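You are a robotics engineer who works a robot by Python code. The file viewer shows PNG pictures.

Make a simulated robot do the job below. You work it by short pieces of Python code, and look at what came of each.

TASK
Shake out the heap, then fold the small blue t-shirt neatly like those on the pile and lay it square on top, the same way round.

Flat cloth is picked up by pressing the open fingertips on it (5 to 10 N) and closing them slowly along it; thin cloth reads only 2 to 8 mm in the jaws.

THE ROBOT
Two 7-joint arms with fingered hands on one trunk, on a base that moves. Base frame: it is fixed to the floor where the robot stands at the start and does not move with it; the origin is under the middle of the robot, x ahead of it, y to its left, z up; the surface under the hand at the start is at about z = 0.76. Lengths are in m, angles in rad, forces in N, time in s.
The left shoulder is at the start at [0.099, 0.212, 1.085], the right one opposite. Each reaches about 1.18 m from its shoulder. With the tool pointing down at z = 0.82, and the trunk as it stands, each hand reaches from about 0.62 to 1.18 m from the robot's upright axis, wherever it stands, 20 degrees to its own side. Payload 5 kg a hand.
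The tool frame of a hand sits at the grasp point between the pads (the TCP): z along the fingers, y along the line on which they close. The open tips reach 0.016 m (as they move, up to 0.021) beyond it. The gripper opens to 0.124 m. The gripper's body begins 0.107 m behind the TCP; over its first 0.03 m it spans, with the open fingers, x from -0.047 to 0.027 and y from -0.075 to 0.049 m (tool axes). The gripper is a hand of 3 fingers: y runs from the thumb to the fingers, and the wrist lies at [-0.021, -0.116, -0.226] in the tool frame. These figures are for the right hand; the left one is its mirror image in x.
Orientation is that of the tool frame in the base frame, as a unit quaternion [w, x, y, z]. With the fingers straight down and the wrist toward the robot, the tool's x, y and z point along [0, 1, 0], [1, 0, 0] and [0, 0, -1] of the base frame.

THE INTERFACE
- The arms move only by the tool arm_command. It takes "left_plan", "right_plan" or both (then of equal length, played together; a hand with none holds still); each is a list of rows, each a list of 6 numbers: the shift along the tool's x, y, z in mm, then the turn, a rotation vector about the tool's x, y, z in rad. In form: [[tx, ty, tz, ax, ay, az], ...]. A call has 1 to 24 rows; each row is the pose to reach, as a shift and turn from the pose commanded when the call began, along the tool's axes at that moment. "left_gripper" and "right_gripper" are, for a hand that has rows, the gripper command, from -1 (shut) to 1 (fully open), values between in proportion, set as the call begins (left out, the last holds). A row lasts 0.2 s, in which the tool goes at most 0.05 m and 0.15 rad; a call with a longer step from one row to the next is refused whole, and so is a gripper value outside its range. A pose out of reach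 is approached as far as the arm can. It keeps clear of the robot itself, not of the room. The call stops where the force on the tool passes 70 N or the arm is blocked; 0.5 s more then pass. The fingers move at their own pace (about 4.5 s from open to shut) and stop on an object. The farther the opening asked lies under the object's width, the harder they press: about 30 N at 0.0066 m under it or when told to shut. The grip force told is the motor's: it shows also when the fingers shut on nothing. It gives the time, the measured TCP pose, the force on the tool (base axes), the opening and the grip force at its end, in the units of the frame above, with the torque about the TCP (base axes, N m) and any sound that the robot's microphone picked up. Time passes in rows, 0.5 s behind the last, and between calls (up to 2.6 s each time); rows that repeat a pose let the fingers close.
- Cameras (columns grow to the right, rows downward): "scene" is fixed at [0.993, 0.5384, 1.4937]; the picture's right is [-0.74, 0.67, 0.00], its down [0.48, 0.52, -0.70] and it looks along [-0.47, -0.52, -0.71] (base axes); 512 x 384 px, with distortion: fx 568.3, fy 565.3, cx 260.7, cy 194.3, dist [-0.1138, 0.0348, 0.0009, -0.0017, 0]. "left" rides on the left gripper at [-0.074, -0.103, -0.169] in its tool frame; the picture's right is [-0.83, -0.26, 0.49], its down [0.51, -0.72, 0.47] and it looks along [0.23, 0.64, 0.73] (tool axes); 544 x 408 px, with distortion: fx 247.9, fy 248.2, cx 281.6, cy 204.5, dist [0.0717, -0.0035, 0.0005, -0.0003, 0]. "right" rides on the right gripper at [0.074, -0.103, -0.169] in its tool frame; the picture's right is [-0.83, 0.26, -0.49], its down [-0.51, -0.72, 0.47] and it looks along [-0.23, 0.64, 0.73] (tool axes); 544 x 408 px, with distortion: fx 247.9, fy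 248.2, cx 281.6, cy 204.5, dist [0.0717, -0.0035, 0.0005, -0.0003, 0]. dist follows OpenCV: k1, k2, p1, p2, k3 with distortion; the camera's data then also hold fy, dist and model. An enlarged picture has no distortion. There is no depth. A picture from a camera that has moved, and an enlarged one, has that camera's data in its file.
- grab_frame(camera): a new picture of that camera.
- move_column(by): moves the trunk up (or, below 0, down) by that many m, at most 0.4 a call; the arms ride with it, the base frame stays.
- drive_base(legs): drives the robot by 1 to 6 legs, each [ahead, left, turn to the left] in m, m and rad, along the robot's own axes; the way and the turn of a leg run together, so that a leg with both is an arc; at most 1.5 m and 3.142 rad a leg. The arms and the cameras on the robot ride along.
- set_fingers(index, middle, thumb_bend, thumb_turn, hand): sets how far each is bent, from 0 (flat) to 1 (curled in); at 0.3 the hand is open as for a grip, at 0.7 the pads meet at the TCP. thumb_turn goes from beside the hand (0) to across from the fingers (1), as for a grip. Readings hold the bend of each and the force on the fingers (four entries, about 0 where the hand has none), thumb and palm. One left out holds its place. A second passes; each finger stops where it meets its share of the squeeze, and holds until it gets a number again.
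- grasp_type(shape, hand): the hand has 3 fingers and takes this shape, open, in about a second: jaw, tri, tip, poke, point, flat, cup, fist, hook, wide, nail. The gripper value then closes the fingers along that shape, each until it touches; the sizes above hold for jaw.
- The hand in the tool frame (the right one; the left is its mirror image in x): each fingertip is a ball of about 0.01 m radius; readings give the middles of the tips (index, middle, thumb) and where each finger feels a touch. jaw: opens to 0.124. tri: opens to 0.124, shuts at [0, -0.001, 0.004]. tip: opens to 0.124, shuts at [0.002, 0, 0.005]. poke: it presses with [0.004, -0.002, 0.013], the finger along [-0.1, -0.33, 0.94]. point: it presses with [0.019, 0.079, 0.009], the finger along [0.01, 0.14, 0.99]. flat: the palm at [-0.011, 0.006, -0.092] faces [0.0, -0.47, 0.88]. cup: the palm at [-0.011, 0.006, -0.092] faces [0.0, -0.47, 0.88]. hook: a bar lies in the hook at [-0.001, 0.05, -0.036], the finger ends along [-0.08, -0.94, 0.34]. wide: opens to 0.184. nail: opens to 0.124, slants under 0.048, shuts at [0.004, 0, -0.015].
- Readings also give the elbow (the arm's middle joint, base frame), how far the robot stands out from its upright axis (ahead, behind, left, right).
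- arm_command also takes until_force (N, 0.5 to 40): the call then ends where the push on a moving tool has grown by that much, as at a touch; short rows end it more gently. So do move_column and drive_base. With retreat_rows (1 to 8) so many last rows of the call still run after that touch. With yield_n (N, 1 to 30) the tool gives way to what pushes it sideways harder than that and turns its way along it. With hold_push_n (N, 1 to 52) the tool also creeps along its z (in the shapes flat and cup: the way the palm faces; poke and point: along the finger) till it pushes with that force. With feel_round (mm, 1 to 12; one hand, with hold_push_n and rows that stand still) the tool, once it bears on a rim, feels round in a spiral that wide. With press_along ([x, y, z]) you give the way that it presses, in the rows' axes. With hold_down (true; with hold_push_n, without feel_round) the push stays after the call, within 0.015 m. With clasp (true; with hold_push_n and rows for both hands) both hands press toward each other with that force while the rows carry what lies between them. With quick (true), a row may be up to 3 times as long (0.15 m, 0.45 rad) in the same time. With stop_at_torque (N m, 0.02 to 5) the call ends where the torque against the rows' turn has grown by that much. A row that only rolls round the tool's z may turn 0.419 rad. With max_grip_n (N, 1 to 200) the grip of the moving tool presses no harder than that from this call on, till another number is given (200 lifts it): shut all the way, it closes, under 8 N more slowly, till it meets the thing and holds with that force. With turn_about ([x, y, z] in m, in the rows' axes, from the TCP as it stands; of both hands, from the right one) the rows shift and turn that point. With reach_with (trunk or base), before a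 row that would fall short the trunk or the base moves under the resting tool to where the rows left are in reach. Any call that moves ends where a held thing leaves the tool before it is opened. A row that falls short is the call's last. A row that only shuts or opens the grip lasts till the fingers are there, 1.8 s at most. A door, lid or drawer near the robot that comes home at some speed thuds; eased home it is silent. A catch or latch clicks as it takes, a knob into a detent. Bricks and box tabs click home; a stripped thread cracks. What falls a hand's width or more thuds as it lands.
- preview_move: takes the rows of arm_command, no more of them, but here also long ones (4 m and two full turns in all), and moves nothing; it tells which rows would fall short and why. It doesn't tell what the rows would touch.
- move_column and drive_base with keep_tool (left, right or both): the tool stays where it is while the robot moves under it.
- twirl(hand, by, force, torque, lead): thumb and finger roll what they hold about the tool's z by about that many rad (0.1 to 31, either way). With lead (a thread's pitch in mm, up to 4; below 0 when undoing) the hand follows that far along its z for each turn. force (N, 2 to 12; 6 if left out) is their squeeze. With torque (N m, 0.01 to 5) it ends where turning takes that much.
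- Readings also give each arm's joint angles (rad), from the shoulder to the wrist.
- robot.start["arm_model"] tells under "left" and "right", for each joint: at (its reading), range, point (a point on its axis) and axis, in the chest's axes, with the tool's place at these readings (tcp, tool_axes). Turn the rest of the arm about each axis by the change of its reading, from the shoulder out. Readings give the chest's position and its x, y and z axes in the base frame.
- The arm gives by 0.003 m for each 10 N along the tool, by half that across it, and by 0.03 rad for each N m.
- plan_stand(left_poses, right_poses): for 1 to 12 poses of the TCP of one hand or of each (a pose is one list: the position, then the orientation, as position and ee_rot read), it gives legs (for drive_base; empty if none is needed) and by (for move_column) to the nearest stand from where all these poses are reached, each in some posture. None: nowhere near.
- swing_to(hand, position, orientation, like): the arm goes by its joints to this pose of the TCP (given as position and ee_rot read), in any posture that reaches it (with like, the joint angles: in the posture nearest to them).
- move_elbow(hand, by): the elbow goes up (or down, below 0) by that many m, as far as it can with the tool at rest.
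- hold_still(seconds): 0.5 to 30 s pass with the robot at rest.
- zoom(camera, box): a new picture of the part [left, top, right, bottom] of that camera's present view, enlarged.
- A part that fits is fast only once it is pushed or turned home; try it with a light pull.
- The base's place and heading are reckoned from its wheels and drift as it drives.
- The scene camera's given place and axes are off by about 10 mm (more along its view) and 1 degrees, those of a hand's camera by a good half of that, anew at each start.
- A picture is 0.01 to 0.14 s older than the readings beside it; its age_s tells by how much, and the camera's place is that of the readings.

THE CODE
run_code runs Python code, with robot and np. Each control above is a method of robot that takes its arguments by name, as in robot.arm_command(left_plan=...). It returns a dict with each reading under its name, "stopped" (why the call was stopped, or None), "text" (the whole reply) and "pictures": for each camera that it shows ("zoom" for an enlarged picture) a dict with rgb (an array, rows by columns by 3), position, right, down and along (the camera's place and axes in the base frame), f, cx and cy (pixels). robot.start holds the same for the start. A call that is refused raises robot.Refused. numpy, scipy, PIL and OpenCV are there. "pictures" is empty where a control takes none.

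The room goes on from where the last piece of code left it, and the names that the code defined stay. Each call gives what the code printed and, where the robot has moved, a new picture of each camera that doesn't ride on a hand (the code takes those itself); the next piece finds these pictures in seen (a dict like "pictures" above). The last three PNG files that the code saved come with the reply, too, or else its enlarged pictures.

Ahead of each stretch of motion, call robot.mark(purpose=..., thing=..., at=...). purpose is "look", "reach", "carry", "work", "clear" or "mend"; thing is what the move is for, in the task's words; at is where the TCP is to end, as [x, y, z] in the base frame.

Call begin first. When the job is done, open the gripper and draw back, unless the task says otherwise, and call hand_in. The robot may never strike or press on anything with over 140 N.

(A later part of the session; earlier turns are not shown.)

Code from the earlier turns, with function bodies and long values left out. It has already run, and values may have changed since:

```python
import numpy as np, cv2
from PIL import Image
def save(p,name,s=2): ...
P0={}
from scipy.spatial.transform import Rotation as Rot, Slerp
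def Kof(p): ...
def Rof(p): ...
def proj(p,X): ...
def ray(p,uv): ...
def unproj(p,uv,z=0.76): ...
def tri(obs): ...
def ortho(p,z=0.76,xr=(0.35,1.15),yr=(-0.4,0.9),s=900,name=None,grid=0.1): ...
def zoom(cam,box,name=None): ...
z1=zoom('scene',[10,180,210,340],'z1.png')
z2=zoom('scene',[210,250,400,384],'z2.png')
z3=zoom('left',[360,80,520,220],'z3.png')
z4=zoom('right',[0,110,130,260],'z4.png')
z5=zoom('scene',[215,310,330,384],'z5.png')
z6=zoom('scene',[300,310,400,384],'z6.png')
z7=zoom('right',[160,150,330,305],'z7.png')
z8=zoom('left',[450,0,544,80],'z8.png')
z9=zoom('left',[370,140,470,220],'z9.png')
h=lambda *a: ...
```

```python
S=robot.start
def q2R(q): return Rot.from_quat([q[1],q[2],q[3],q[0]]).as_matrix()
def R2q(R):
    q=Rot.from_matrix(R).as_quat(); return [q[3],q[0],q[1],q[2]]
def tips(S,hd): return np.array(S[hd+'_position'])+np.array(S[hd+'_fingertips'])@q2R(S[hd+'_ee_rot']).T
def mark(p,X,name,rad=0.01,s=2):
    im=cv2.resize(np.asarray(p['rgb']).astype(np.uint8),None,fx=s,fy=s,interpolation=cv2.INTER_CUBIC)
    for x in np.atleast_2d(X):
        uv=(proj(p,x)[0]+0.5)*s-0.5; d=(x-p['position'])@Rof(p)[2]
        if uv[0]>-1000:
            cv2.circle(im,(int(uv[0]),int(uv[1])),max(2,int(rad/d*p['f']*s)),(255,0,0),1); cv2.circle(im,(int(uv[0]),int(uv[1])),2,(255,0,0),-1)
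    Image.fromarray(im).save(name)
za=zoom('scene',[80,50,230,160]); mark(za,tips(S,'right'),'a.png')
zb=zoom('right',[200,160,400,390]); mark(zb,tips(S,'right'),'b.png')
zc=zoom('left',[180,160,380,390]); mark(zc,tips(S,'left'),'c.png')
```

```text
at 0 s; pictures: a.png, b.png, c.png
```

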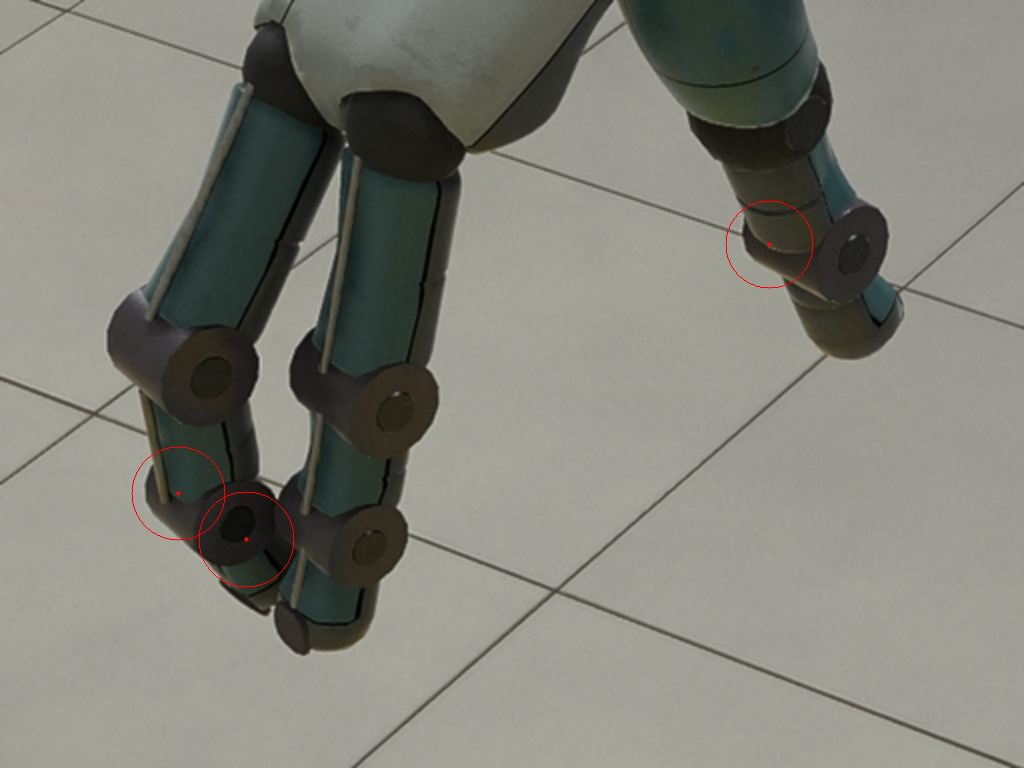

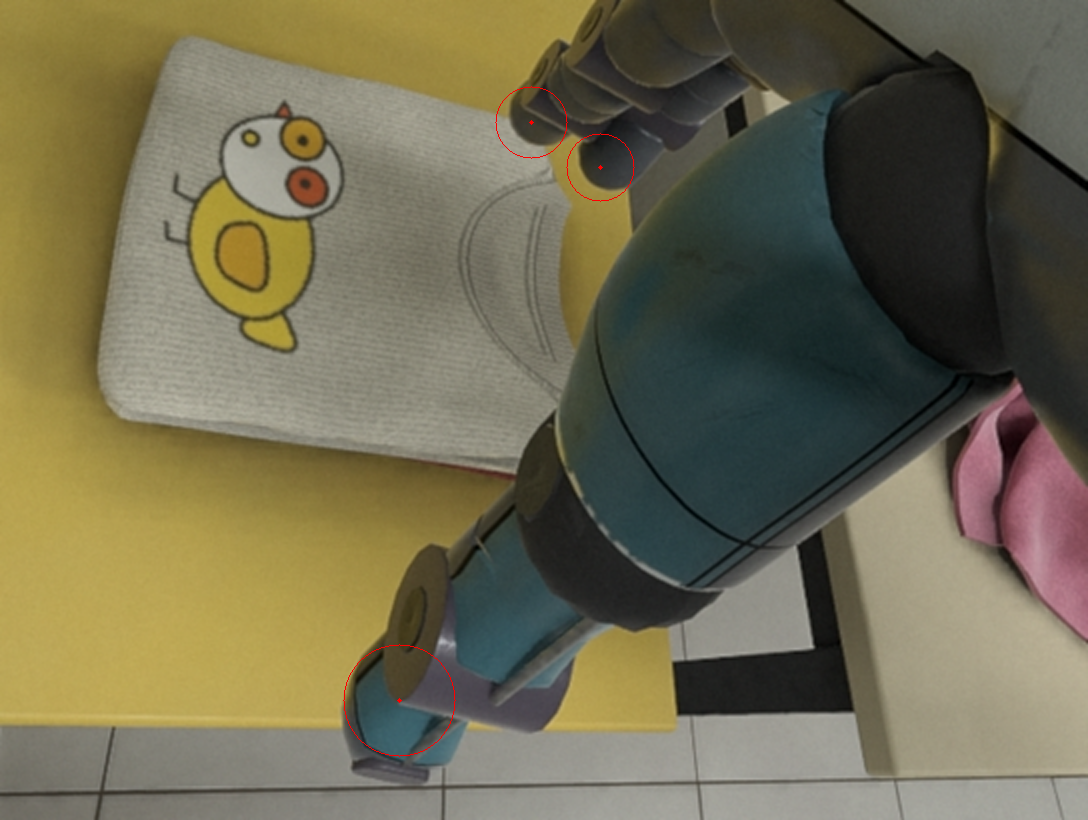

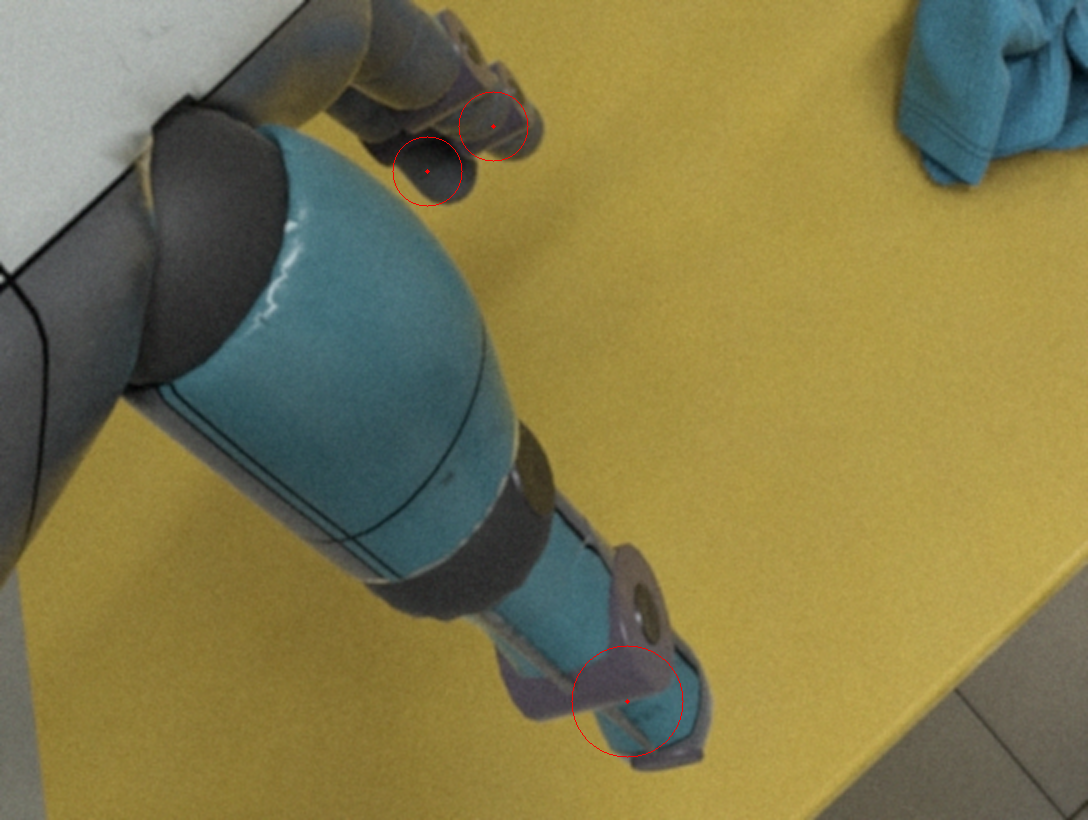

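```python
from scipy.optimize import least_squares
CAL={c:np.zeros(6) for c in ('scene','left','right')}
def corr(p,c,x=None):
    x=CAL[c] if x is None else x
    R=Rof(p); R2=Rot.from_rotvec(x[:3]).as_matrix()@R
    q=dict(p); q['position']=np.array(p['position'])+x[3:]@R; q['right'],q['down'],q['along']=R2; return q
KN=[(za,'scene',h(326,604),tips(S,'right')[0],.003),(za,'scene',h(255,565),tips(S,'right')[1],.004),(za,'scene',h(850,310),tips(S,'right')[2],.003),
(zb,'right',h(540,117),tips(S,'right')[0],.0015),(zb,'right',h(610,158),tips(S,'right')[1],.0015),(zb,'right',h(402,712),tips(S,'right')[2],.0015),
(zc,'left',h(514,130),tips(S,'left')[0],.0015),(zc,'left',h(446,172),tips(S,'left')[1],.0015),(zc,'left',h(654,712),tips(S,'left')[2],.0015)]
TP={'eyeO':[(z1,'scene',h(514,491)),(z7,'right',h(478,257)),(z8,'left',h(773,243))],
 'eyeR':[(z1,'scene',h(552,439)),(z7,'right',h(482,320)),(z8,'left',h(927,243))],
 'dot':[(z1,'scene',h(589,508)),(z7,'right',h(402,253)),(z8,'left',h(712,345))],
 'foot':[(z1,'scene',h(724,479)),(z7,'right',h(296,306)),(z8,'left',h(770,478))],
 'neckfar':[(z1,'scene',h(128,333)),(z7,'right',h(869,353))],
 'hem tip':[(z6,'scene',h(928,565)),(z9,'left',h(357,724))],
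 'hem low':[(z6,'scene',h(936,722)),(z9,'left',h(262,722))],
 'stitch':[(z6,'scene',h(862,522)),(z9,'left',h(392,652))],
 'sleeve tip':[(z5,'scene',h(140,695)),(z4,'right',h(375,179))],
 'table corner':[(P0['scene'],'scene',h(214,322)),(P0['right'],'right',h(673,727))]}
EDG={'front':[('left',h(682,812)),('left',h(1086,445)),('right',h(2,741)),('right',h(673,727)),('scene',h(1022,660)),('scene',h(214,322))],
'right':[('right',h(673,727)),('right',h(627,220)),('scene',h(214,322)),('scene',h(2,503))],
'back':[('right',h(627,220)),('right',h(225,2)),('left',h(480,305)),('left',h(775,3))],
'left':[('left',h(262,640)),('left',h(275,812))]}
cams=['scene','left','right']; ZT_prior=(0.76,0.005)
def resid(x):
    C={c:x[6*i:6*i+6] for i,c in enumerate(cams)}; zt,th,uf,ub,vr,vl=x[18:24]; r=[]
    for c in cams:
        k=1 if c=='scene' else 0.6
        r+=list(C[c][:3]/(0.012*k))+list(C[c][3:]/(np.array([.007,.007,.012])*k))
    r.append((zt-ZT_prior[0])/ZT_prior[1])
    for p,c,uv,X,s in KN:
        q=corr(p,c,C[c]); r+=list(np.cross(X-q['position'],ray(q,[uv])[0])/s)
    for n,o in TP.items():
        oo=[(corr(p,c,C[c]),uv) for p,c,uv in o]; X,_=tri(oo)
        for q,uv in oo: r+=list(np.cross(X-q['position'],ray(q,[uv])[0])/0.002)
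    U=np.array([np.cos(th),np.sin(th),0]);V=np.array([-np.sin(th),np.cos(th),0])
    for n,(a,val) in {'front':(U,uf),'back':(U,ub),'right':(V,vr),'left':(V,vl)}.items():
        for c,uv in EDG[n]:
            X=unproj(corr(P0[c],c,C[c]),[uv],zt)[0]; r.append((X@a-val)/(0.003 if n!='back' else 0.006))
    return np.array(r)
x0=np.r_[np.zeros(18),0.76,0.31,0.54,1.24,-0.5,0.84]
sol=least_squares(resid,x0,x_scale=0.01); print(sol.cost,sol.x[:18].reshape(3,6),sol.x[18:],np.degrees(sol.x[19]))
for i,c in enumerate(cams): CAL[c]=sol.x[6*i:6*i+6]
for n,o in TP.items(): print(n,*tri([(corr(p,c),uv) for p,c,uv in o]))
```

```text
6.404446971459273 [[-0.0149  0.0156 -0.0117 -0.0057 -0.0004  0.0025]
 [ 0.0006  0.0009  0.0024 -0.0048 -0.0008  0.0016]
 [ 0.002   0.0067  0.0014 -0.0003  0.001   0.004 ]] [ 0.7581  0.2998  0.5383  1.2404 -0.4968  0.8559] 17.17939114377237
eyeO [ 0.8297 -0.0163  0.7964] [0.0001 0.0001 0.0001]
eyeR [ 0.8088 -0.0276  0.7947] [0.0001 0.0001 0.0001]
dot [0.8155 0.0064 0.7962] [0.0002 0.0001 0.0002]
foot [0.7773 0.0264 0.7965] [0.0006 0.0007 0.0004]
neckfar [ 0.8913 -0.1725  0.79  ] [0.0002 0.0002]
hem tip [0.6073 0.3573 0.7693] [0.0006 0.0006]
hem low [0.6211 0.3703 0.7617] [0. 0.]
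stitch [0.6127 0.3473 0.7766] [0.0008 0.0008]
sleeve tip [0.7902 0.2247 0.7752] [0.0003 0.0003]
table corner [ 0.662  -0.3136  0.7586] [0.0002 0.0002]
at 0 s; pictures: none, as the robot has not moved
```

```python
TH=0.2998; ZT=0.758
RT=Rot.from_rotvec([0,0,TH]).as_matrix()
def T2B(p): return np.array(p,float)@RT.T
def B2T(p): return np.array(p,float)@RT
def orthoT(p,z=None,ur=(0.5,1.25),vr=(-0.52,0.7),s=900,name=None,grid=0.05,pts=None):
    z=ZT+0.004 if z is None else z
    H=int((ur[1]-ur[0])*s);W=int((vr[1]-vr[0])*s)
    xs=ur[1]-(np.arange(H)+.5)/s; ys=vr[1]-(np.arange(W)+.5)/s
    XX,YY=np.meshgrid(xs,ys,indexing='ij'); uv=proj(p,T2B(np.stack([XX.ravel(),YY.ravel(),np.full(XX.size,z)],1))).astype(np.float32)
    im=cv2.remap(np.asarray(p['rgb']).astype(np.uint8),uv[:,0].reshape(H,W),uv[:,1].reshape(H,W),cv2.INTER_CUBIC)
    if name:
        o=im.copy(); ov=o.copy()
        for x in np.arange(np.ceil(ur[0]/grid)*grid,ur[1],grid):
            r=int((ur[1]-x)*s); cv2.line(ov,(0,r),(W,r),(255,255,255),1)
        for y in np.arange(np.ceil(vr[0]/grid)*grid,vr[1],grid):
            c=int((vr[1]-y)*s); cv2.line(ov,(c,0),(c,H),(255,255,255),1)
        o=cv2.addWeighted(o,0.75,ov,0.25,0)
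        for x in np.arange(np.ceil(ur[0]/grid)*grid,ur[1],grid): cv2.putText(o,'%.2f'%x,(2,int((ur[1]-x)*s)-2),0,0.4,(255,0,0),1)
        for y in np.arange(np.ceil(vr[0]/grid)*grid,vr[1],grid): cv2.putText(o,'%.2f'%y,(int((vr[1]-y)*s)+1,12),0,0.35,(255,0,0),1)
        if pts is not None:
            for q in pts: cv2.circle(o,(int((vr[1]-q[1])*s),int((ur[1]-q[0])*s)),4,(255,0,0),-1)
        Image.fromarray(o).save(name)
    return im
orthoT(corr(z1,'scene'),0.794,(0.6,0.9),(-0.48,-0.14),2500,'a.png')
orthoT(corr(z3,'left'),0.765,(0.55,0.9),(-0.15,0.25),2500,'b.png')
orthoT(corr(z2,'scene'),0.78,(0.55,0.9),(-0.15,0.25),2500,'c.png')
for n,o in TP.items(): print(n,B2T(tri([(corr(p,c),uv) for p,c,uv in o])[0]))
```

```text
eyeO [ 0.7879 -0.2606  0.7964]
eyeR [ 0.7646 -0.2652  0.7947]
dot [ 0.781  -0.2347  0.7962]
foot [ 0.7505 -0.2043  0.7965]
neckfar [ 0.8006 -0.428   0.79  ]
hem tip [0.6858 0.162  0.7693]
hem low [0.7027 0.1704 0.7617]
stitch [0.6879 0.1508 0.7766]
sleeve tip [ 0.8213 -0.0187  0.7752]
table corner [ 0.5399 -0.4951  0.7586]
at 0 s; pictures: a.png, b.png, c.png
```

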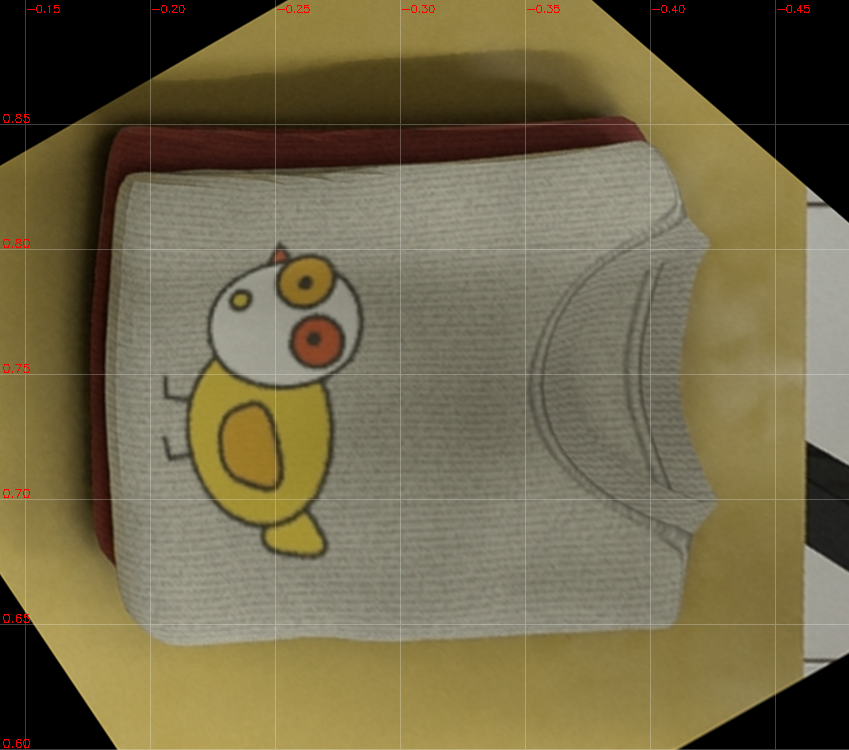

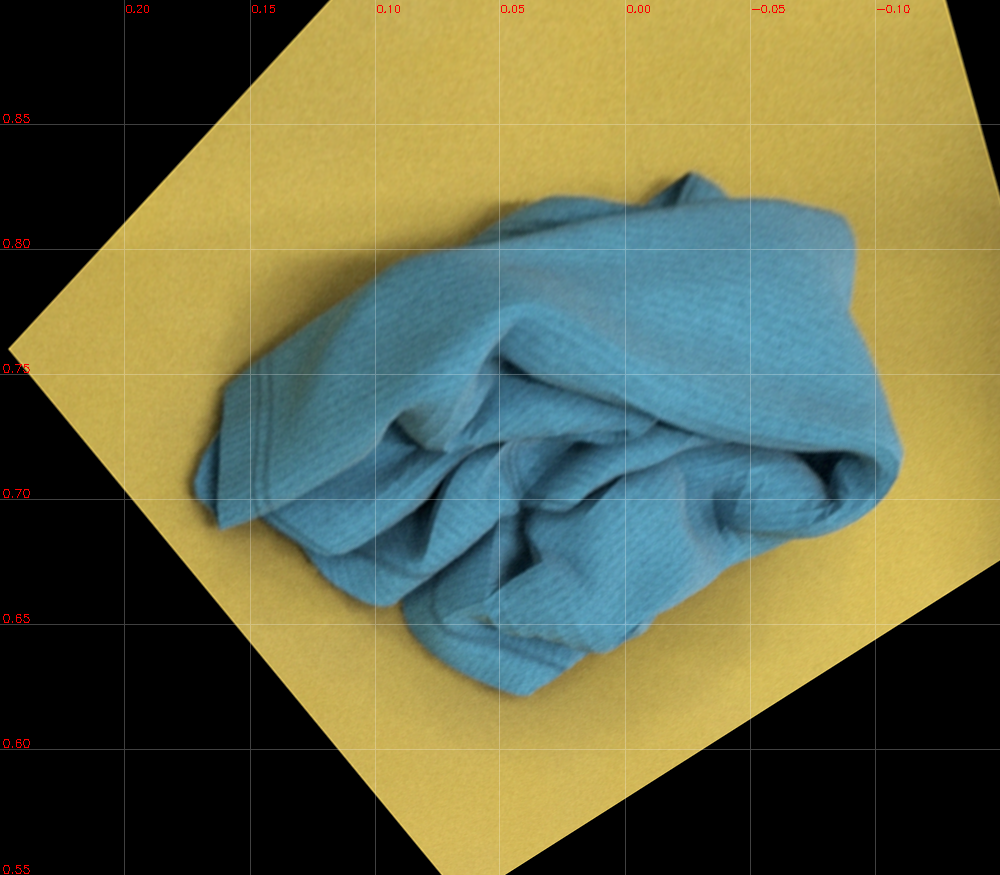

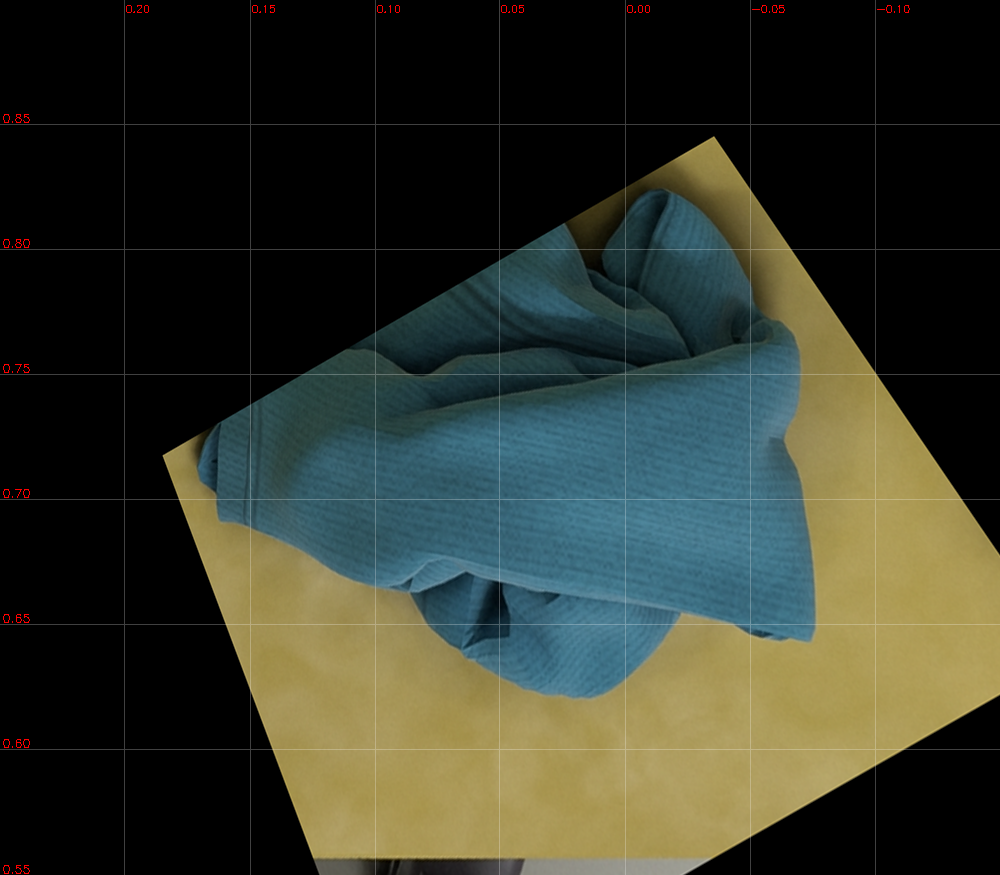

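```python
RD=np.array([[0,1,0],[1,0,0],[0,0,-1.]]).T   # tool axes as columns, default
def ori(yaw=0,pitch=0,roll=0):
    # table frame; yaw about z; pitch>0: fingers point toward the tool's +y (away from wrist); roll about the tool's y
    return Rot.from_euler('z',yaw,degrees=True).as_matrix()@RD@Rot.from_euler('x',-pitch,degrees=True).as_matrix()@Rot.from_euler('y',roll,degrees=True).as_matrix()
print(ori(0,20)[:,2],ori(0,0,20)[:,2])
ST=dict(robot.start)
def row(p0,R0,p,R): return list(R0.T@(np.array(p)-p0)*1000)+list(Rot.from_matrix(R0.T@R).as_rotvec())
# reach as if the robot stood square to the table at v=0.1
r=robot.preview_move(left_plan=[row(np.array(S['left_position']),q2R(S['left_ee_rot']),[0.69,0.06,0.775],ori(-45))])
print(r)
```

```text
[ 0.342   0.     -0.9397] [ 0.      0.342  -0.9397]
{'stopped': None, 'text': 'every row is in reach\nleft fingertips at the last pose, as now bent (base frame): [[0.734, 0.004, 0.77], [0.751, 0.021, 0.769], [0.639, 0.111, 0.773]]', 'every row is in reach': '', 'left fingertips at the last pose, as now bent (base frame)': [[0.734, 0.004, 0.77], [0.751, 0.021, 0.769], [0.639, 0.111, 0.773]], 'pictures': {}}
at 0 s; pictures: scene
```

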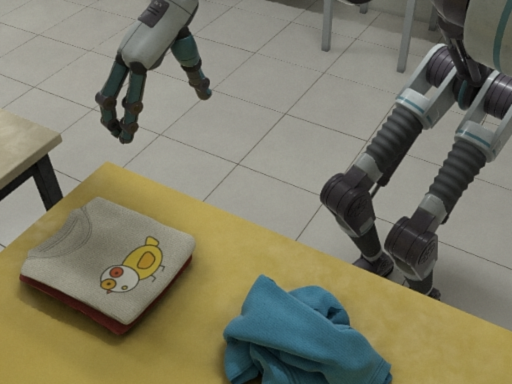

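```python
import time
t=time.time()
def pv(hd,poses,S_=None):
    S_=S_ or ST
    p0=np.array(S_[hd+'_position']);R0=q2R(S_[hd+'_ee_rot'])
    return robot.preview_move(**{hd+'_plan':[row(p0,R0,p,R) for p,R in poses]})['text']
for x in (0.62,0.7,0.85,1.0,1.1):
    for y in (-0.4,-0.2,0,0.25):
        s=''
        for yaw in (-90,-45,0,45,90,135):
            tx=pv('right',[([x,y,0.9],ori(yaw)),([x,y,0.775],ori(yaw))])
            s+=' ok' if tx.startswith('every') else ' --'
        print(x,y,s)
print(tx,time.time()-t)
```

```text
0.62 -0.4  ok ok ok ok ok ok
0.62 -0.2  ok ok ok ok ok ok
0.62 0  ok ok ok ok ok ok
0.62 0.25  ok ok ok ok ok ok
0.7 -0.4  ok ok ok ok ok ok
0.7 -0.2  ok ok ok ok ok ok
0.7 0  ok ok ok ok ok ok
0.7 0.25  ok ok ok ok ok ok
0.85 -0.4  ok ok ok ok ok ok
0.85 -0.2  ok ok ok ok ok ok
0.85 0  ok ok ok ok ok ok
0.85 0.25  -- ok ok ok ok --
1.0 -0.4  ok ok ok ok -- --
1.0 -0.2  ok ok ok ok -- --
1.0 0  -- ok ok ok -- --
1.0 0.25  -- -- ok ok -- --
1.1 -0.4  -- ok ok -- -- --
1.1 -0.2  -- ok ok -- -- --
1.1 0  -- -- ok -- -- --
1.1 0.25  -- -- -- -- -- --
right hand would fall short: row 1, 2 (row 1: the arm is stretched; short by 0.176 m and 0.75 rad; no clear posture reaches the last pose from here; it does with the base 0.3 m ahead and 0.0 to the left and the trunk moved by -0.15; with reach_with the robot looks for a place from which the rows are in reach)
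right fingertips at the last pose, as now bent (base frame): [[1.043, 0.294, 0.771], [1.06, 0.312, 0.77], [1.151, 0.199, 0.773]] 12.305931568145752
at 0 s; pictures: scene
```

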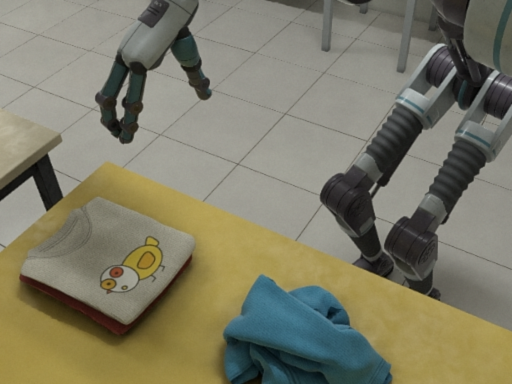

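```python
for x in (0.48,0.55,0.93):
    for y in (-0.4,-0.2,0,0.25):
        s=''
        for yaw in (-90,-45,0,45,90,135):
            tx=pv('right',[([x,y,0.9],ori(yaw)),([x,y,0.775],ori(yaw))])
            s+=' ok' if tx.startswith('every') else ' --'
        print(x,y,s)
for z in (1.1,1.25,1.35):
  for x,y in ((0.55,-0.15),(0.7,-0.15),(0.6,0.1),(0.9,0.1)):
    s=''
    for yaw,pt in ((0,0),(0,30),(0,60),(90,0),(-90,0),(90,30),(-90,30)):
        tx=pv('right',[([x,y,z],ori(yaw,pt))]); s+=' ok' if tx.startswith('every') else ' --'
    print(z,x,y,s)
```

```text
0.48 -0.4  ok -- -- ok ok ok
0.48 -0.2  -- -- -- -- ok ok
0.48 0  -- ok -- -- ok ok
0.48 0.25  -- ok ok ok ok ok
0.55 -0.4  ok ok ok ok ok ok
0.55 -0.2  -- ok -- ok ok ok
0.55 0  -- ok ok ok ok ok
0.55 0.25  -- ok ok ok ok ok
0.93 -0.4  ok ok ok ok ok --
0.93 -0.2  ok ok ok ok ok --
0.93 0  ok ok ok ok ok --
0.93 0.25  -- ok ok ok ok --
1.1 0.55 -0.15  ok -- -- ok -- ok --
1.1 0.7 -0.15  ok ok -- ok ok ok --
1.1 0.6 0.1  ok ok ok ok ok ok --
1.1 0.9 0.1  ok ok ok ok ok ok --
1.25 0.55 -0.15  ok ok -- ok -- ok --
1.25 0.7 -0.15  ok ok ok ok -- ok --
1.25 0.6 0.1  ok ok ok ok -- ok --
1.25 0.9 0.1  ok ok ok -- -- ok --
1.35 0.55 -0.15  ok ok -- ok -- ok --
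1.35 0.7 -0.15  ok ok ok ok -- ok --
1.35 0.6 0.1  ok ok ok ok -- ok --
1.35 0.9 0.1  ok ok ok -- -- ok --
at 0 s; pictures: scene
```

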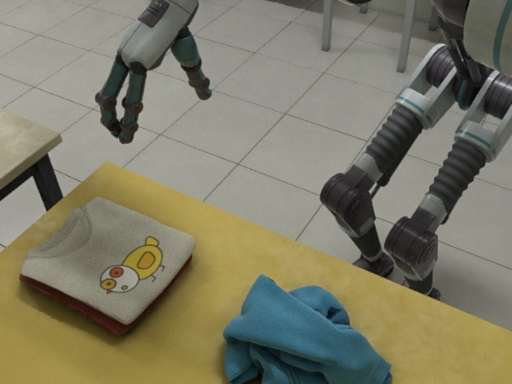

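```python
def upd(r):
    global ST
    for k,v in r.items():
        if k not in('pictures','text'): ST[k]=v
    return r
def pose(hd): return B2T(ST[hd+'_position']), RT.T@q2R(ST[hd+'_ee_rot'])
def show(r=None):
    if r is not None: print('stopped:',r['stopped'],'| t',r.get('clock'))
    for hd in('left','right'):
        p,R=pose(hd); print(hd,p,'yaw %.0f'%np.degrees(np.arctan2(-R[0,0],R[1,0])),'z',R[:,2].round(2),'F',B2T(ST[hd+'_force']).round(1),'gap',ST[hd+'_finger_gap'],'grip',ST[hd+'_gripper_force'],ST[hd+'_finger forces'])
robot.mark(purpose='reach',thing='heap (small blue t-shirt)',at=[0.62,0.17,1.0])
r=upd(robot.drive_base(legs=[[0.005,0.04,0.295]])); print(r['text']); show(r)
```

```text
clock: 1.5
left_position: [0.3036, 0.6498, 1.0656]
left_ee_rot: [0.0, 0.6, 0.8, 0.003]
left_force: [0.2, -0.1, -0.1]
left_torque: [0.01, 0.01, -0.02]
left_finger_gap: 0.1238
left_gripper_force: 0.1
left_shape: jaw
left_bend: [0.3, 0.3, 0.3, 0.97]
left_finger forces: [0.0, 0.0, 0.0, 0.1, 0.0, 0.0]
left_fingertips: [[-0.0084, 0.0712, 0.0039], [0.0157, 0.0714, 0.0054], [0.0001, -0.0714, 0.0018]]
left_joint angles: [0.415, 1.258, 1.031, 2.286, 1.511, -1.805, 0.445]
left_elbow: [-0.1079, 0.7139, 0.966]
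right_position: [0.6446, 0.165, 1.0065]
right_ee_rot: [-0.002, 0.6, 0.8, -0.002]
right_force: [-0.2, 0.3, 0.0]
right_torque: [-0.06, -0.03, -0.03]
right_finger_gap: 0.1238
right_gripper_force: 0.0
right_shape: jaw
right_bend: [0.3, 0.3, 0.3, 0.97]
right_finger forces: [0.0, 0.1, 0.0, 0.0, 0.0, 0.1]
right_fingertips: [[0.0093, 0.071, 0.0035], [-0.0156, 0.0725, 0.005], [-0.0002, -0.0715, 0.0017]]
right_joint angles: [2.306, 0.745, -1.325, 2.201, 1.18, -1.695, 1.388]
right_elbow: [0.5971, -0.3141, 1.1327]
trunk travel left (down, up): [-0.274, 0.29]
robot x, y, heading: [0.0018, 0.0383, 0.289]
stands out: [0.75, 0.3, 0.76, 0.59]
chest position: [0.0784, 0.0616, 1.0971]
chest axes: [[0.7727, 0.2325, -0.5907], [-0.2871, 0.9579, 0.0014], [0.5661, 0.1685, 0.8069]]
stopped: None | t 1.5
left [0.482  0.5312 1.0656] yaw -1 z [ 0.  0. -1.] F [ 0.2 -0.2 -0.1] gap 0.1238 grip 0.1 [0.0, 0.0, 0.0, 0.1, 0.0, 0.0]
right [ 0.6646 -0.0327  1.0065] yaw -1 z [-0.01  0.   -1.  ] F [-0.1  0.3  0. ] gap 0.1238 grip 0.0 [0.0, 0.1, 0.0, 0.0, 0.0, 0.1]
at 2 s; pictures: scene
```

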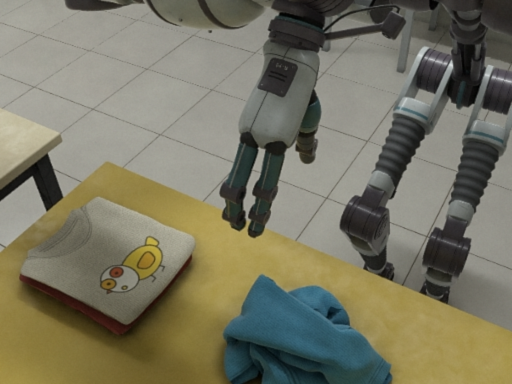

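```python
def grab(c,name=None):
    p=corr(robot.grab_frame(camera=c)['pictures'][c],c)
    if name: save(p,name)
    return p
def zm(c,box,name=None): return corr(zoom(c,[int(b) for b in box],name),c)
def zat(c,X,half,name=None,p=None):
    # zoom round a table-frame point, half = half width in m
    p=p or grab(c); Xb=T2B(X); uv=proj(p,Xb)[0]; d=np.linalg.norm(Xb-p['position']); w=half/((Xb-p['position'])@Rof(p)[2])*p['f']
    H,W=p['rgb'].shape[:2]
    box=[max(0,uv[0]-w),max(0,uv[1]-w*.75),min(W,uv[0]+w),min(H,uv[1]+w*.75)]
    return zm(c,box,name)
pr=grab('right','a.png')
zr=zat('right',[0.69,0.08,0.77],0.13,'b.png')
orthoT(zr,0.765,(0.55,0.9),(-0.15,0.25),2500,'c.png')
```

```text
at 2 s; pictures: a.png, b.png, c.png
```

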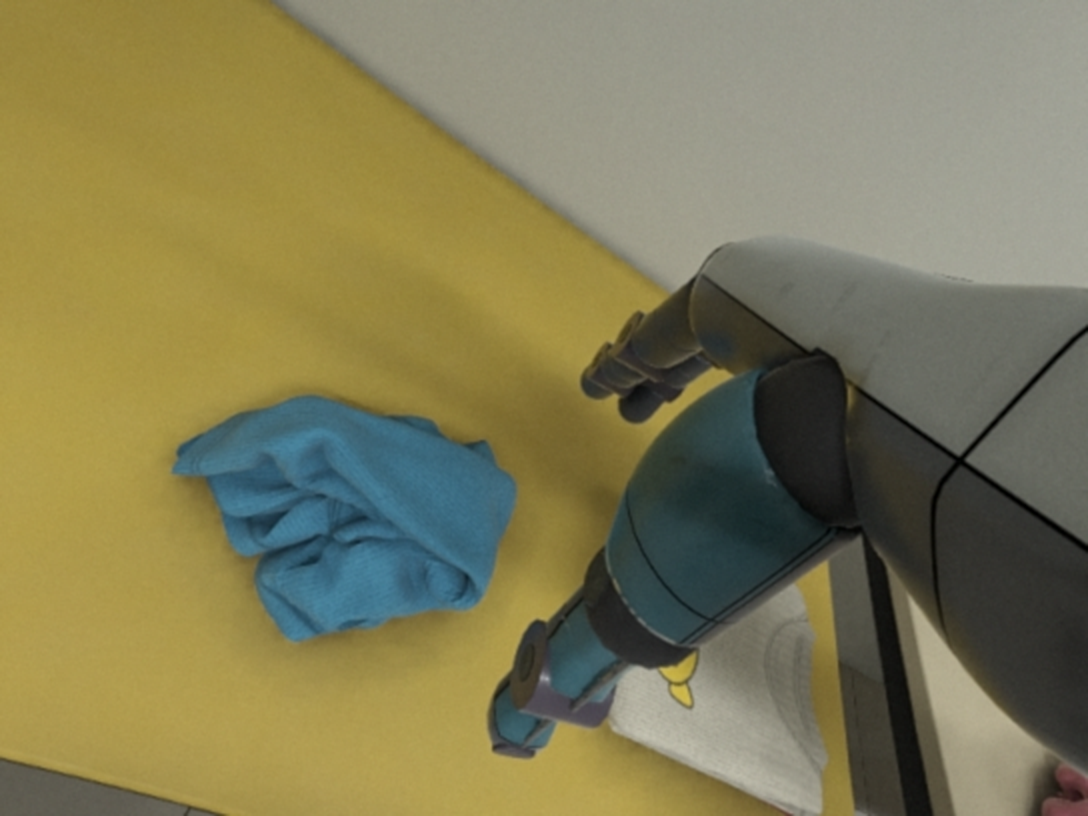

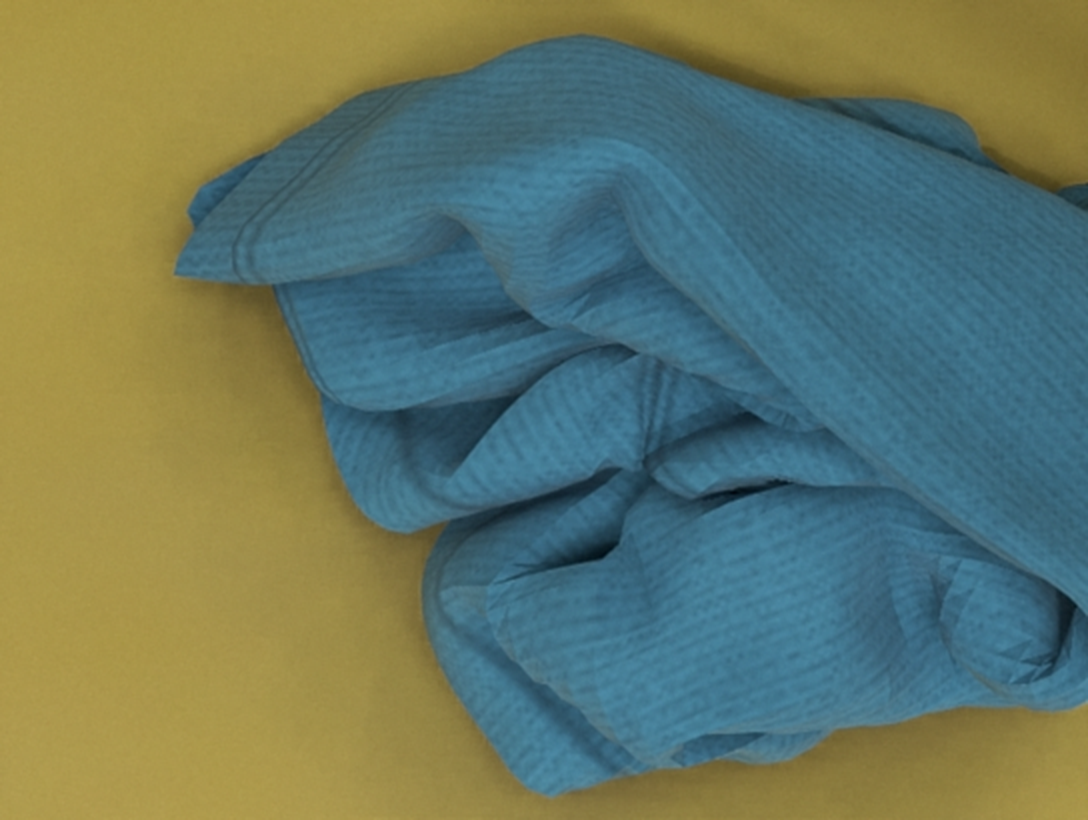

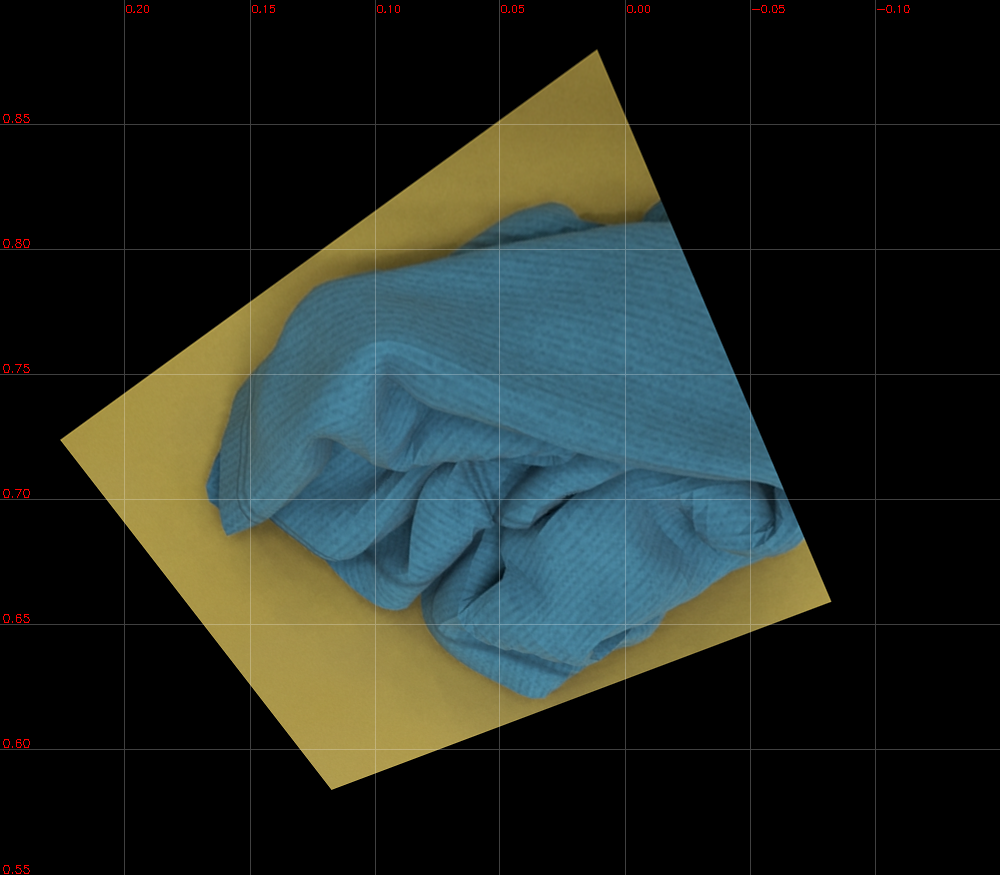

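```python
zl=zat('left',[0.72,0.11,0.77],0.09,'a.png')
zr2=zat('right',[0.71,0.14,0.775],0.06,'b.png')
zr3=zat('right',[0.65,0.04,0.775],0.06,'c.png')
```

```text
at 2 s; pictures: a.png, b.png, c.png
```

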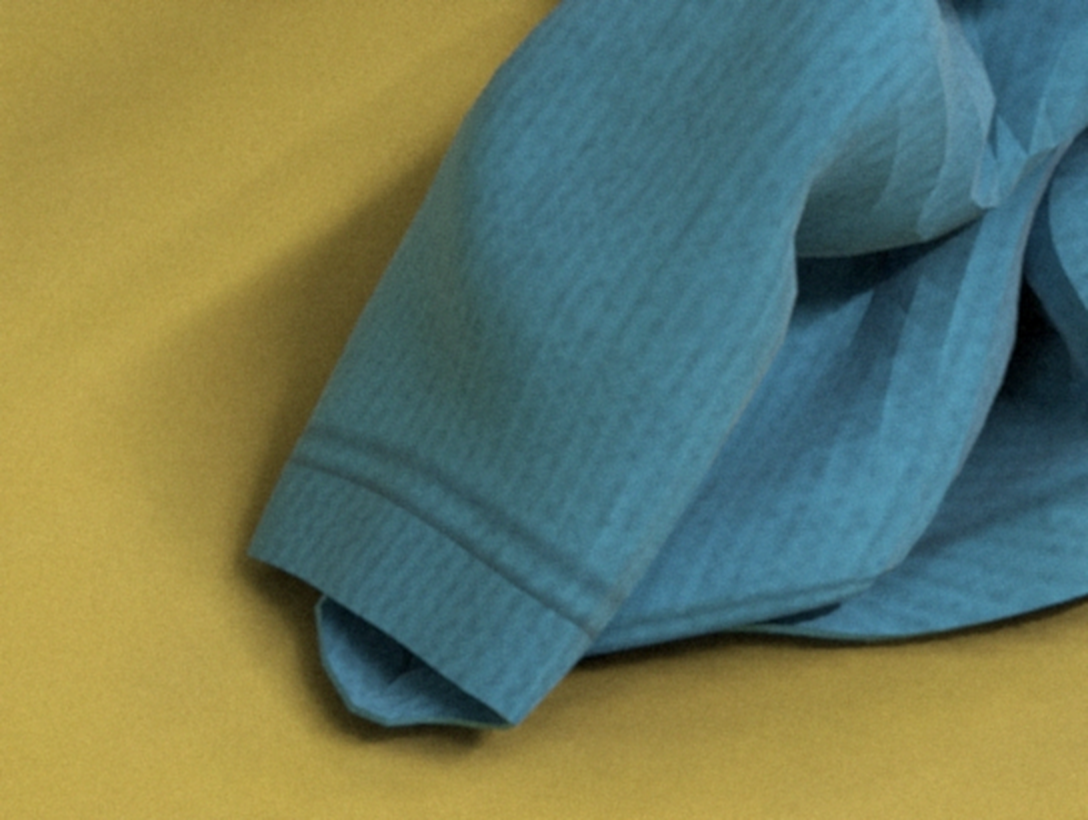

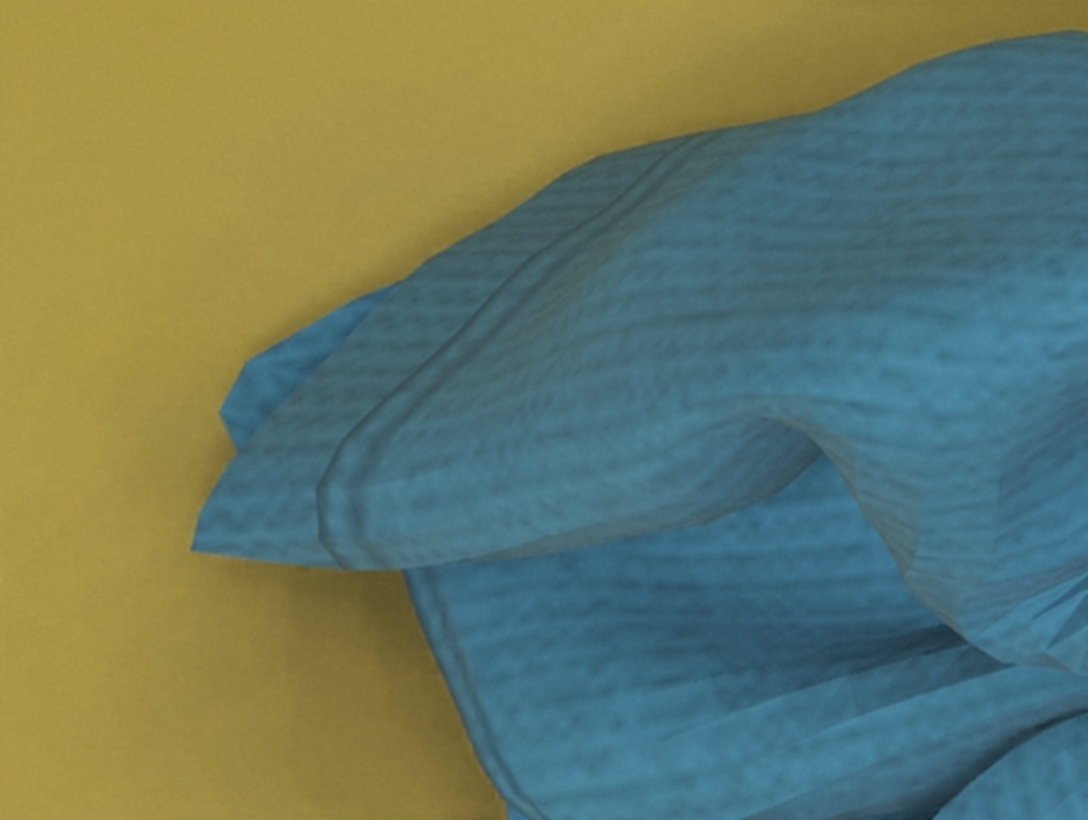

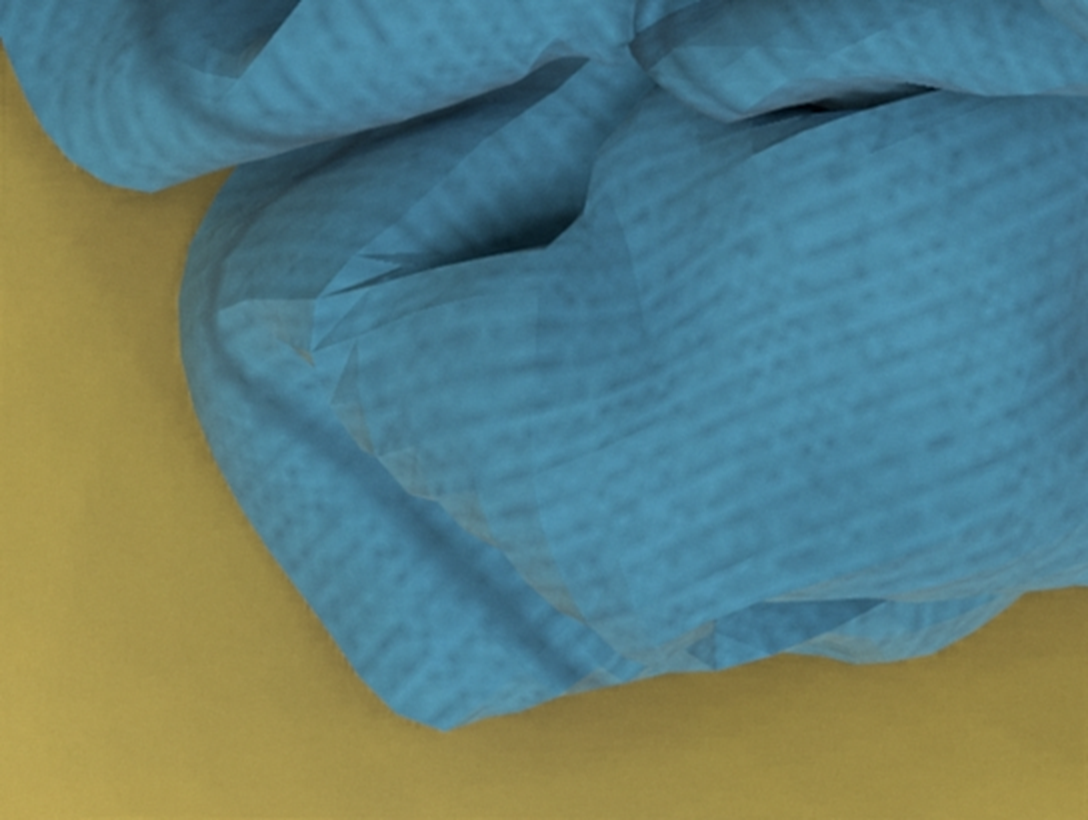

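```python
def T3(*o):
    X,res=tri([(p,h(*uv)) for p,uv in o]); return B2T(X),res
def UP(p,uvs,z=None):
    return B2T(unproj(p,[h(*uv) for uv in uvs],ZT+0.003 if z is None else z))
z9c=corr(z9,'left'); z3c=corr(z3,'left')
print('A',T3((zl,(515,725)),(zr2,(191,549))))
print('A old',T3((zl,(515,725)),(zr2,(191,549)),(z9c,(357,724)),(corr(z6,'scene'),(928,565))))
print('Ac',T3((zl,(248,553)),(zr2,(600,155))), T3((z9c,(133,565)),(zr2,(600,155))))
print('st',T3((zl,(290,458)),(zr2,(700,133))))
print('B',T3((z3c,(828,592)),(zr3,(445,731))))
print('B side',T3((z3c,(828,545)),(zr3,(570,690))))
print('bulge',T3((zl,(470,115)),(zr2,(1000,38))))
```

```text
A (array([0.6859, 0.1591, 0.7658]), array([0.0005, 0.0005]))
A old (array([0.6854, 0.1605, 0.7673]), array([0.0004, 0.0021, 0.002 , 0.0012]))
Ac (array([0.7447, 0.1559, 0.7626]), array([0.0004, 0.0004])) (array([0.7476, 0.1575, 0.7574]), array([0.0011, 0.0011]))
st (array([0.7479, 0.1466, 0.7739]), array([0.0009, 0.0009]))
B (array([0.6233, 0.0322, 0.7564]), array([0.0013, 0.0013]))
B side (array([0.6302, 0.0233, 0.7645]), array([0.0014, 0.0014]))
bulge (array([0.7522, 0.1186, 0.8182]), array([0.0006, 0.0006]))
at 2 s; pictures: none, as the robot has not moved
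```

```python
from scipy.interpolate import CubicSpline, PchipInterpolator
CMD={hd:pose(hd) for hd in('left','right')}
def gv(gap): return float(np.clip(gap/0.124*2-1,-1,1))
def path(hd,wps,smooth=True):
    # wps: list of (pos,R); returns f(s), s in 0..1 and the cost in rows
    P=[CMD[hd][0]]+[np.array(w[0],float) for w in wps]; Rs=[CMD[hd][1]]
    for w in wps: Rs.append(Rs[-1] if w[1] is None else w[1])
    d=[max(np.linalg.norm(P[i+1]-P[i])/0.05,Rot.from_matrix(Rs[i].T@Rs[i+1]).magnitude()/0.15,1e-3) for i in range(len(wps))]
    return P,Rs,np.array(d)
def plan(spec,n=None,speed=0.7,ease=True):
    parts={hd:path(hd,w) for hd,w in spec.items()}
    same=len({len(w) for w in spec.values()})==1
    if same:
        d=np.max([p[2] for p in parts.values()],0); parts={hd:(p[0],p[1],d) for hd,p in parts.items()}
    tot=max(p[2].sum() for p in parts.values())
    n=n or max(2,int(np.ceil(tot/speed)))
    t=np.arange(1,n+1)/n
    if ease and n>3:
        w=np.minimum(1,np.minimum(np.arange(1,n+1),np.arange(n,0,-1))/2.5); t=np.cumsum(w)/w.sum()
    out={}
    for hd,(P,Rs,d) in parts.items():
        s=np.r_[0,np.cumsum(d)]/d.sum(); s[-1]=1; tt=np.clip(t,0,1)
        pos=PchipInterpolator(s,np.array(P))(tt); rot=Slerp(s,Rot.from_matrix(np.array(Rs)))(tt).as_matrix()
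        out[hd]=list(zip(pos,rot))
    return out
def rows(hd,poses): return [[float(x) for x in row(CMD[hd][0],CMD[hd][1],p,R)] for p,R in poses]
def check(pl):
    n=len(next(iter(pl.values()))); idx=np.unique(np.linspace(0,n-1,min(n,24)).round().astype(int))
    tx=robot.preview_move(**{hd+'_plan':rows(hd,[ps[i] for i in idx]) for hd,ps in pl.items()})['text']
    return tx
def run(pl,grip=None,pre=True,**kw):
    if pre:
        tx=check(pl)
        if not tx.startswith('every'): print('NOT RUN:',tx); raise RuntimeError('reach')
    n=len(next(iter(pl.values()))); k=int(np.ceil(n/24)); m=int(np.ceil(n/k))
    for i in range(0,n,m):
        a={hd+'_plan':rows(hd,ps[i:i+m]) for hd,ps in pl.items()}
        if grip and i==0:
            for hd,g in grip.items(): a[hd+'_gripper']=gv(g)
        r=upd(robot.arm_command(**a,**kw))
        for hd,ps in pl.items():
            tgt=ps[min(i+m,n)-1]; me=pose(hd)
            if r['stopped'] or 'hold_push_n' in kw or np.linalg.norm(me[0]-tgt[0])>0.008: CMD[hd]=me
            else: CMD[hd]=tgt
        if r['stopped']: break
    return r
def go(spec,grip=None,n=None,speed=0.7,ease=True,**kw): return run(plan(spec,n,speed,ease),grip,**kw)
def mk(purpose,thing,at): robot.mark(purpose=purpose,thing=thing,at=[float(x) for x in T2B(at)])
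SH='small blue t-shirt'
mk('reach',SH,[0.738,0.147,0.775])
r=go({'left':[([0.70,0.24,0.95],ori(-80)),([0.738,0.148,0.87],ori(-100))]},grip={'left':0.04}); show(r); print(r['text'][:900])
zl=zat('left',[0.73,0.14,0.79],0.09,'a.png')
zr=zat('right',[0.73,0.14,0.81],0.12); mark(zr,tips(ST,'left'),'b.png')
```

```text
stopped: None | t 5.4
left [0.7364 0.1495 0.87  ] yaw -100 z [-0.   -0.01 -1.  ] F [-0.3 -0.1  0.1] gap 0.0399 grip 0.1 [0.0, 0.1, 0.1, 0.0, 0.0, 0.0]
right [ 0.6647 -0.0304  1.0067] yaw -1 z [-0.01  0.   -1.  ] F [-0.5 -0.  -0.2] gap 0.1238 grip 0.0 [0.0, 0.1, 0.0, 0.0, 0.0, 0.0]
clock: 5.4
left_position: [0.6594, 0.3603, 0.87]
left_ee_rot: [0.003, 0.998, 0.062, -0.001]
left_force: [-0.2, -0.2, 0.1]
left_torque: [0.03, -0.03, 0.02]
left_finger_gap: 0.0399
left_gripper_force: 0.1
left_shape: jaw
left_bend: [0.57, 0.57, 0.57, 1.0]
left_finger forces: [0.0, 0.1, 0.1, 0.0, 0.0, 0.0]
left_fingertips: [[-0.0074, 0.0302, 0.005], [0.0156, 0.0297, 0.0046], [0.0, -0.0311, 0.0032]]
left_joint angles: [-0.574, 2.379, 1.073, 1.682, 2.431, -0.977, -1.183]
left_elbow: [0.279, 0.6658, 1.2]
right_position: [0.644, 0.1673, 1.0067]
right_ee_rot: [-0.002, 0.599, 0.801, -0.002]
right_force: [-0.5, -0.2, -0.2]
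right_torque: [0.03, -0.08, 0.01]
right_finger_gap: 0.1238
right_gripper_force: 0.0
right_shape: jaw
right_bend: [0.3, 0.3, 0.3, 0.97]
right_finger forces: [0.0, 0.1, 0.0, 0.0, 0.0, 0.0]
right_fingertips: [[0.0093, 0.071, 0.0035], [-0.0156, 0.0725, 0.005], [-0.0002, -0.0715, 0.0
at 5 s; pictures: scene, a.png, b.png
```

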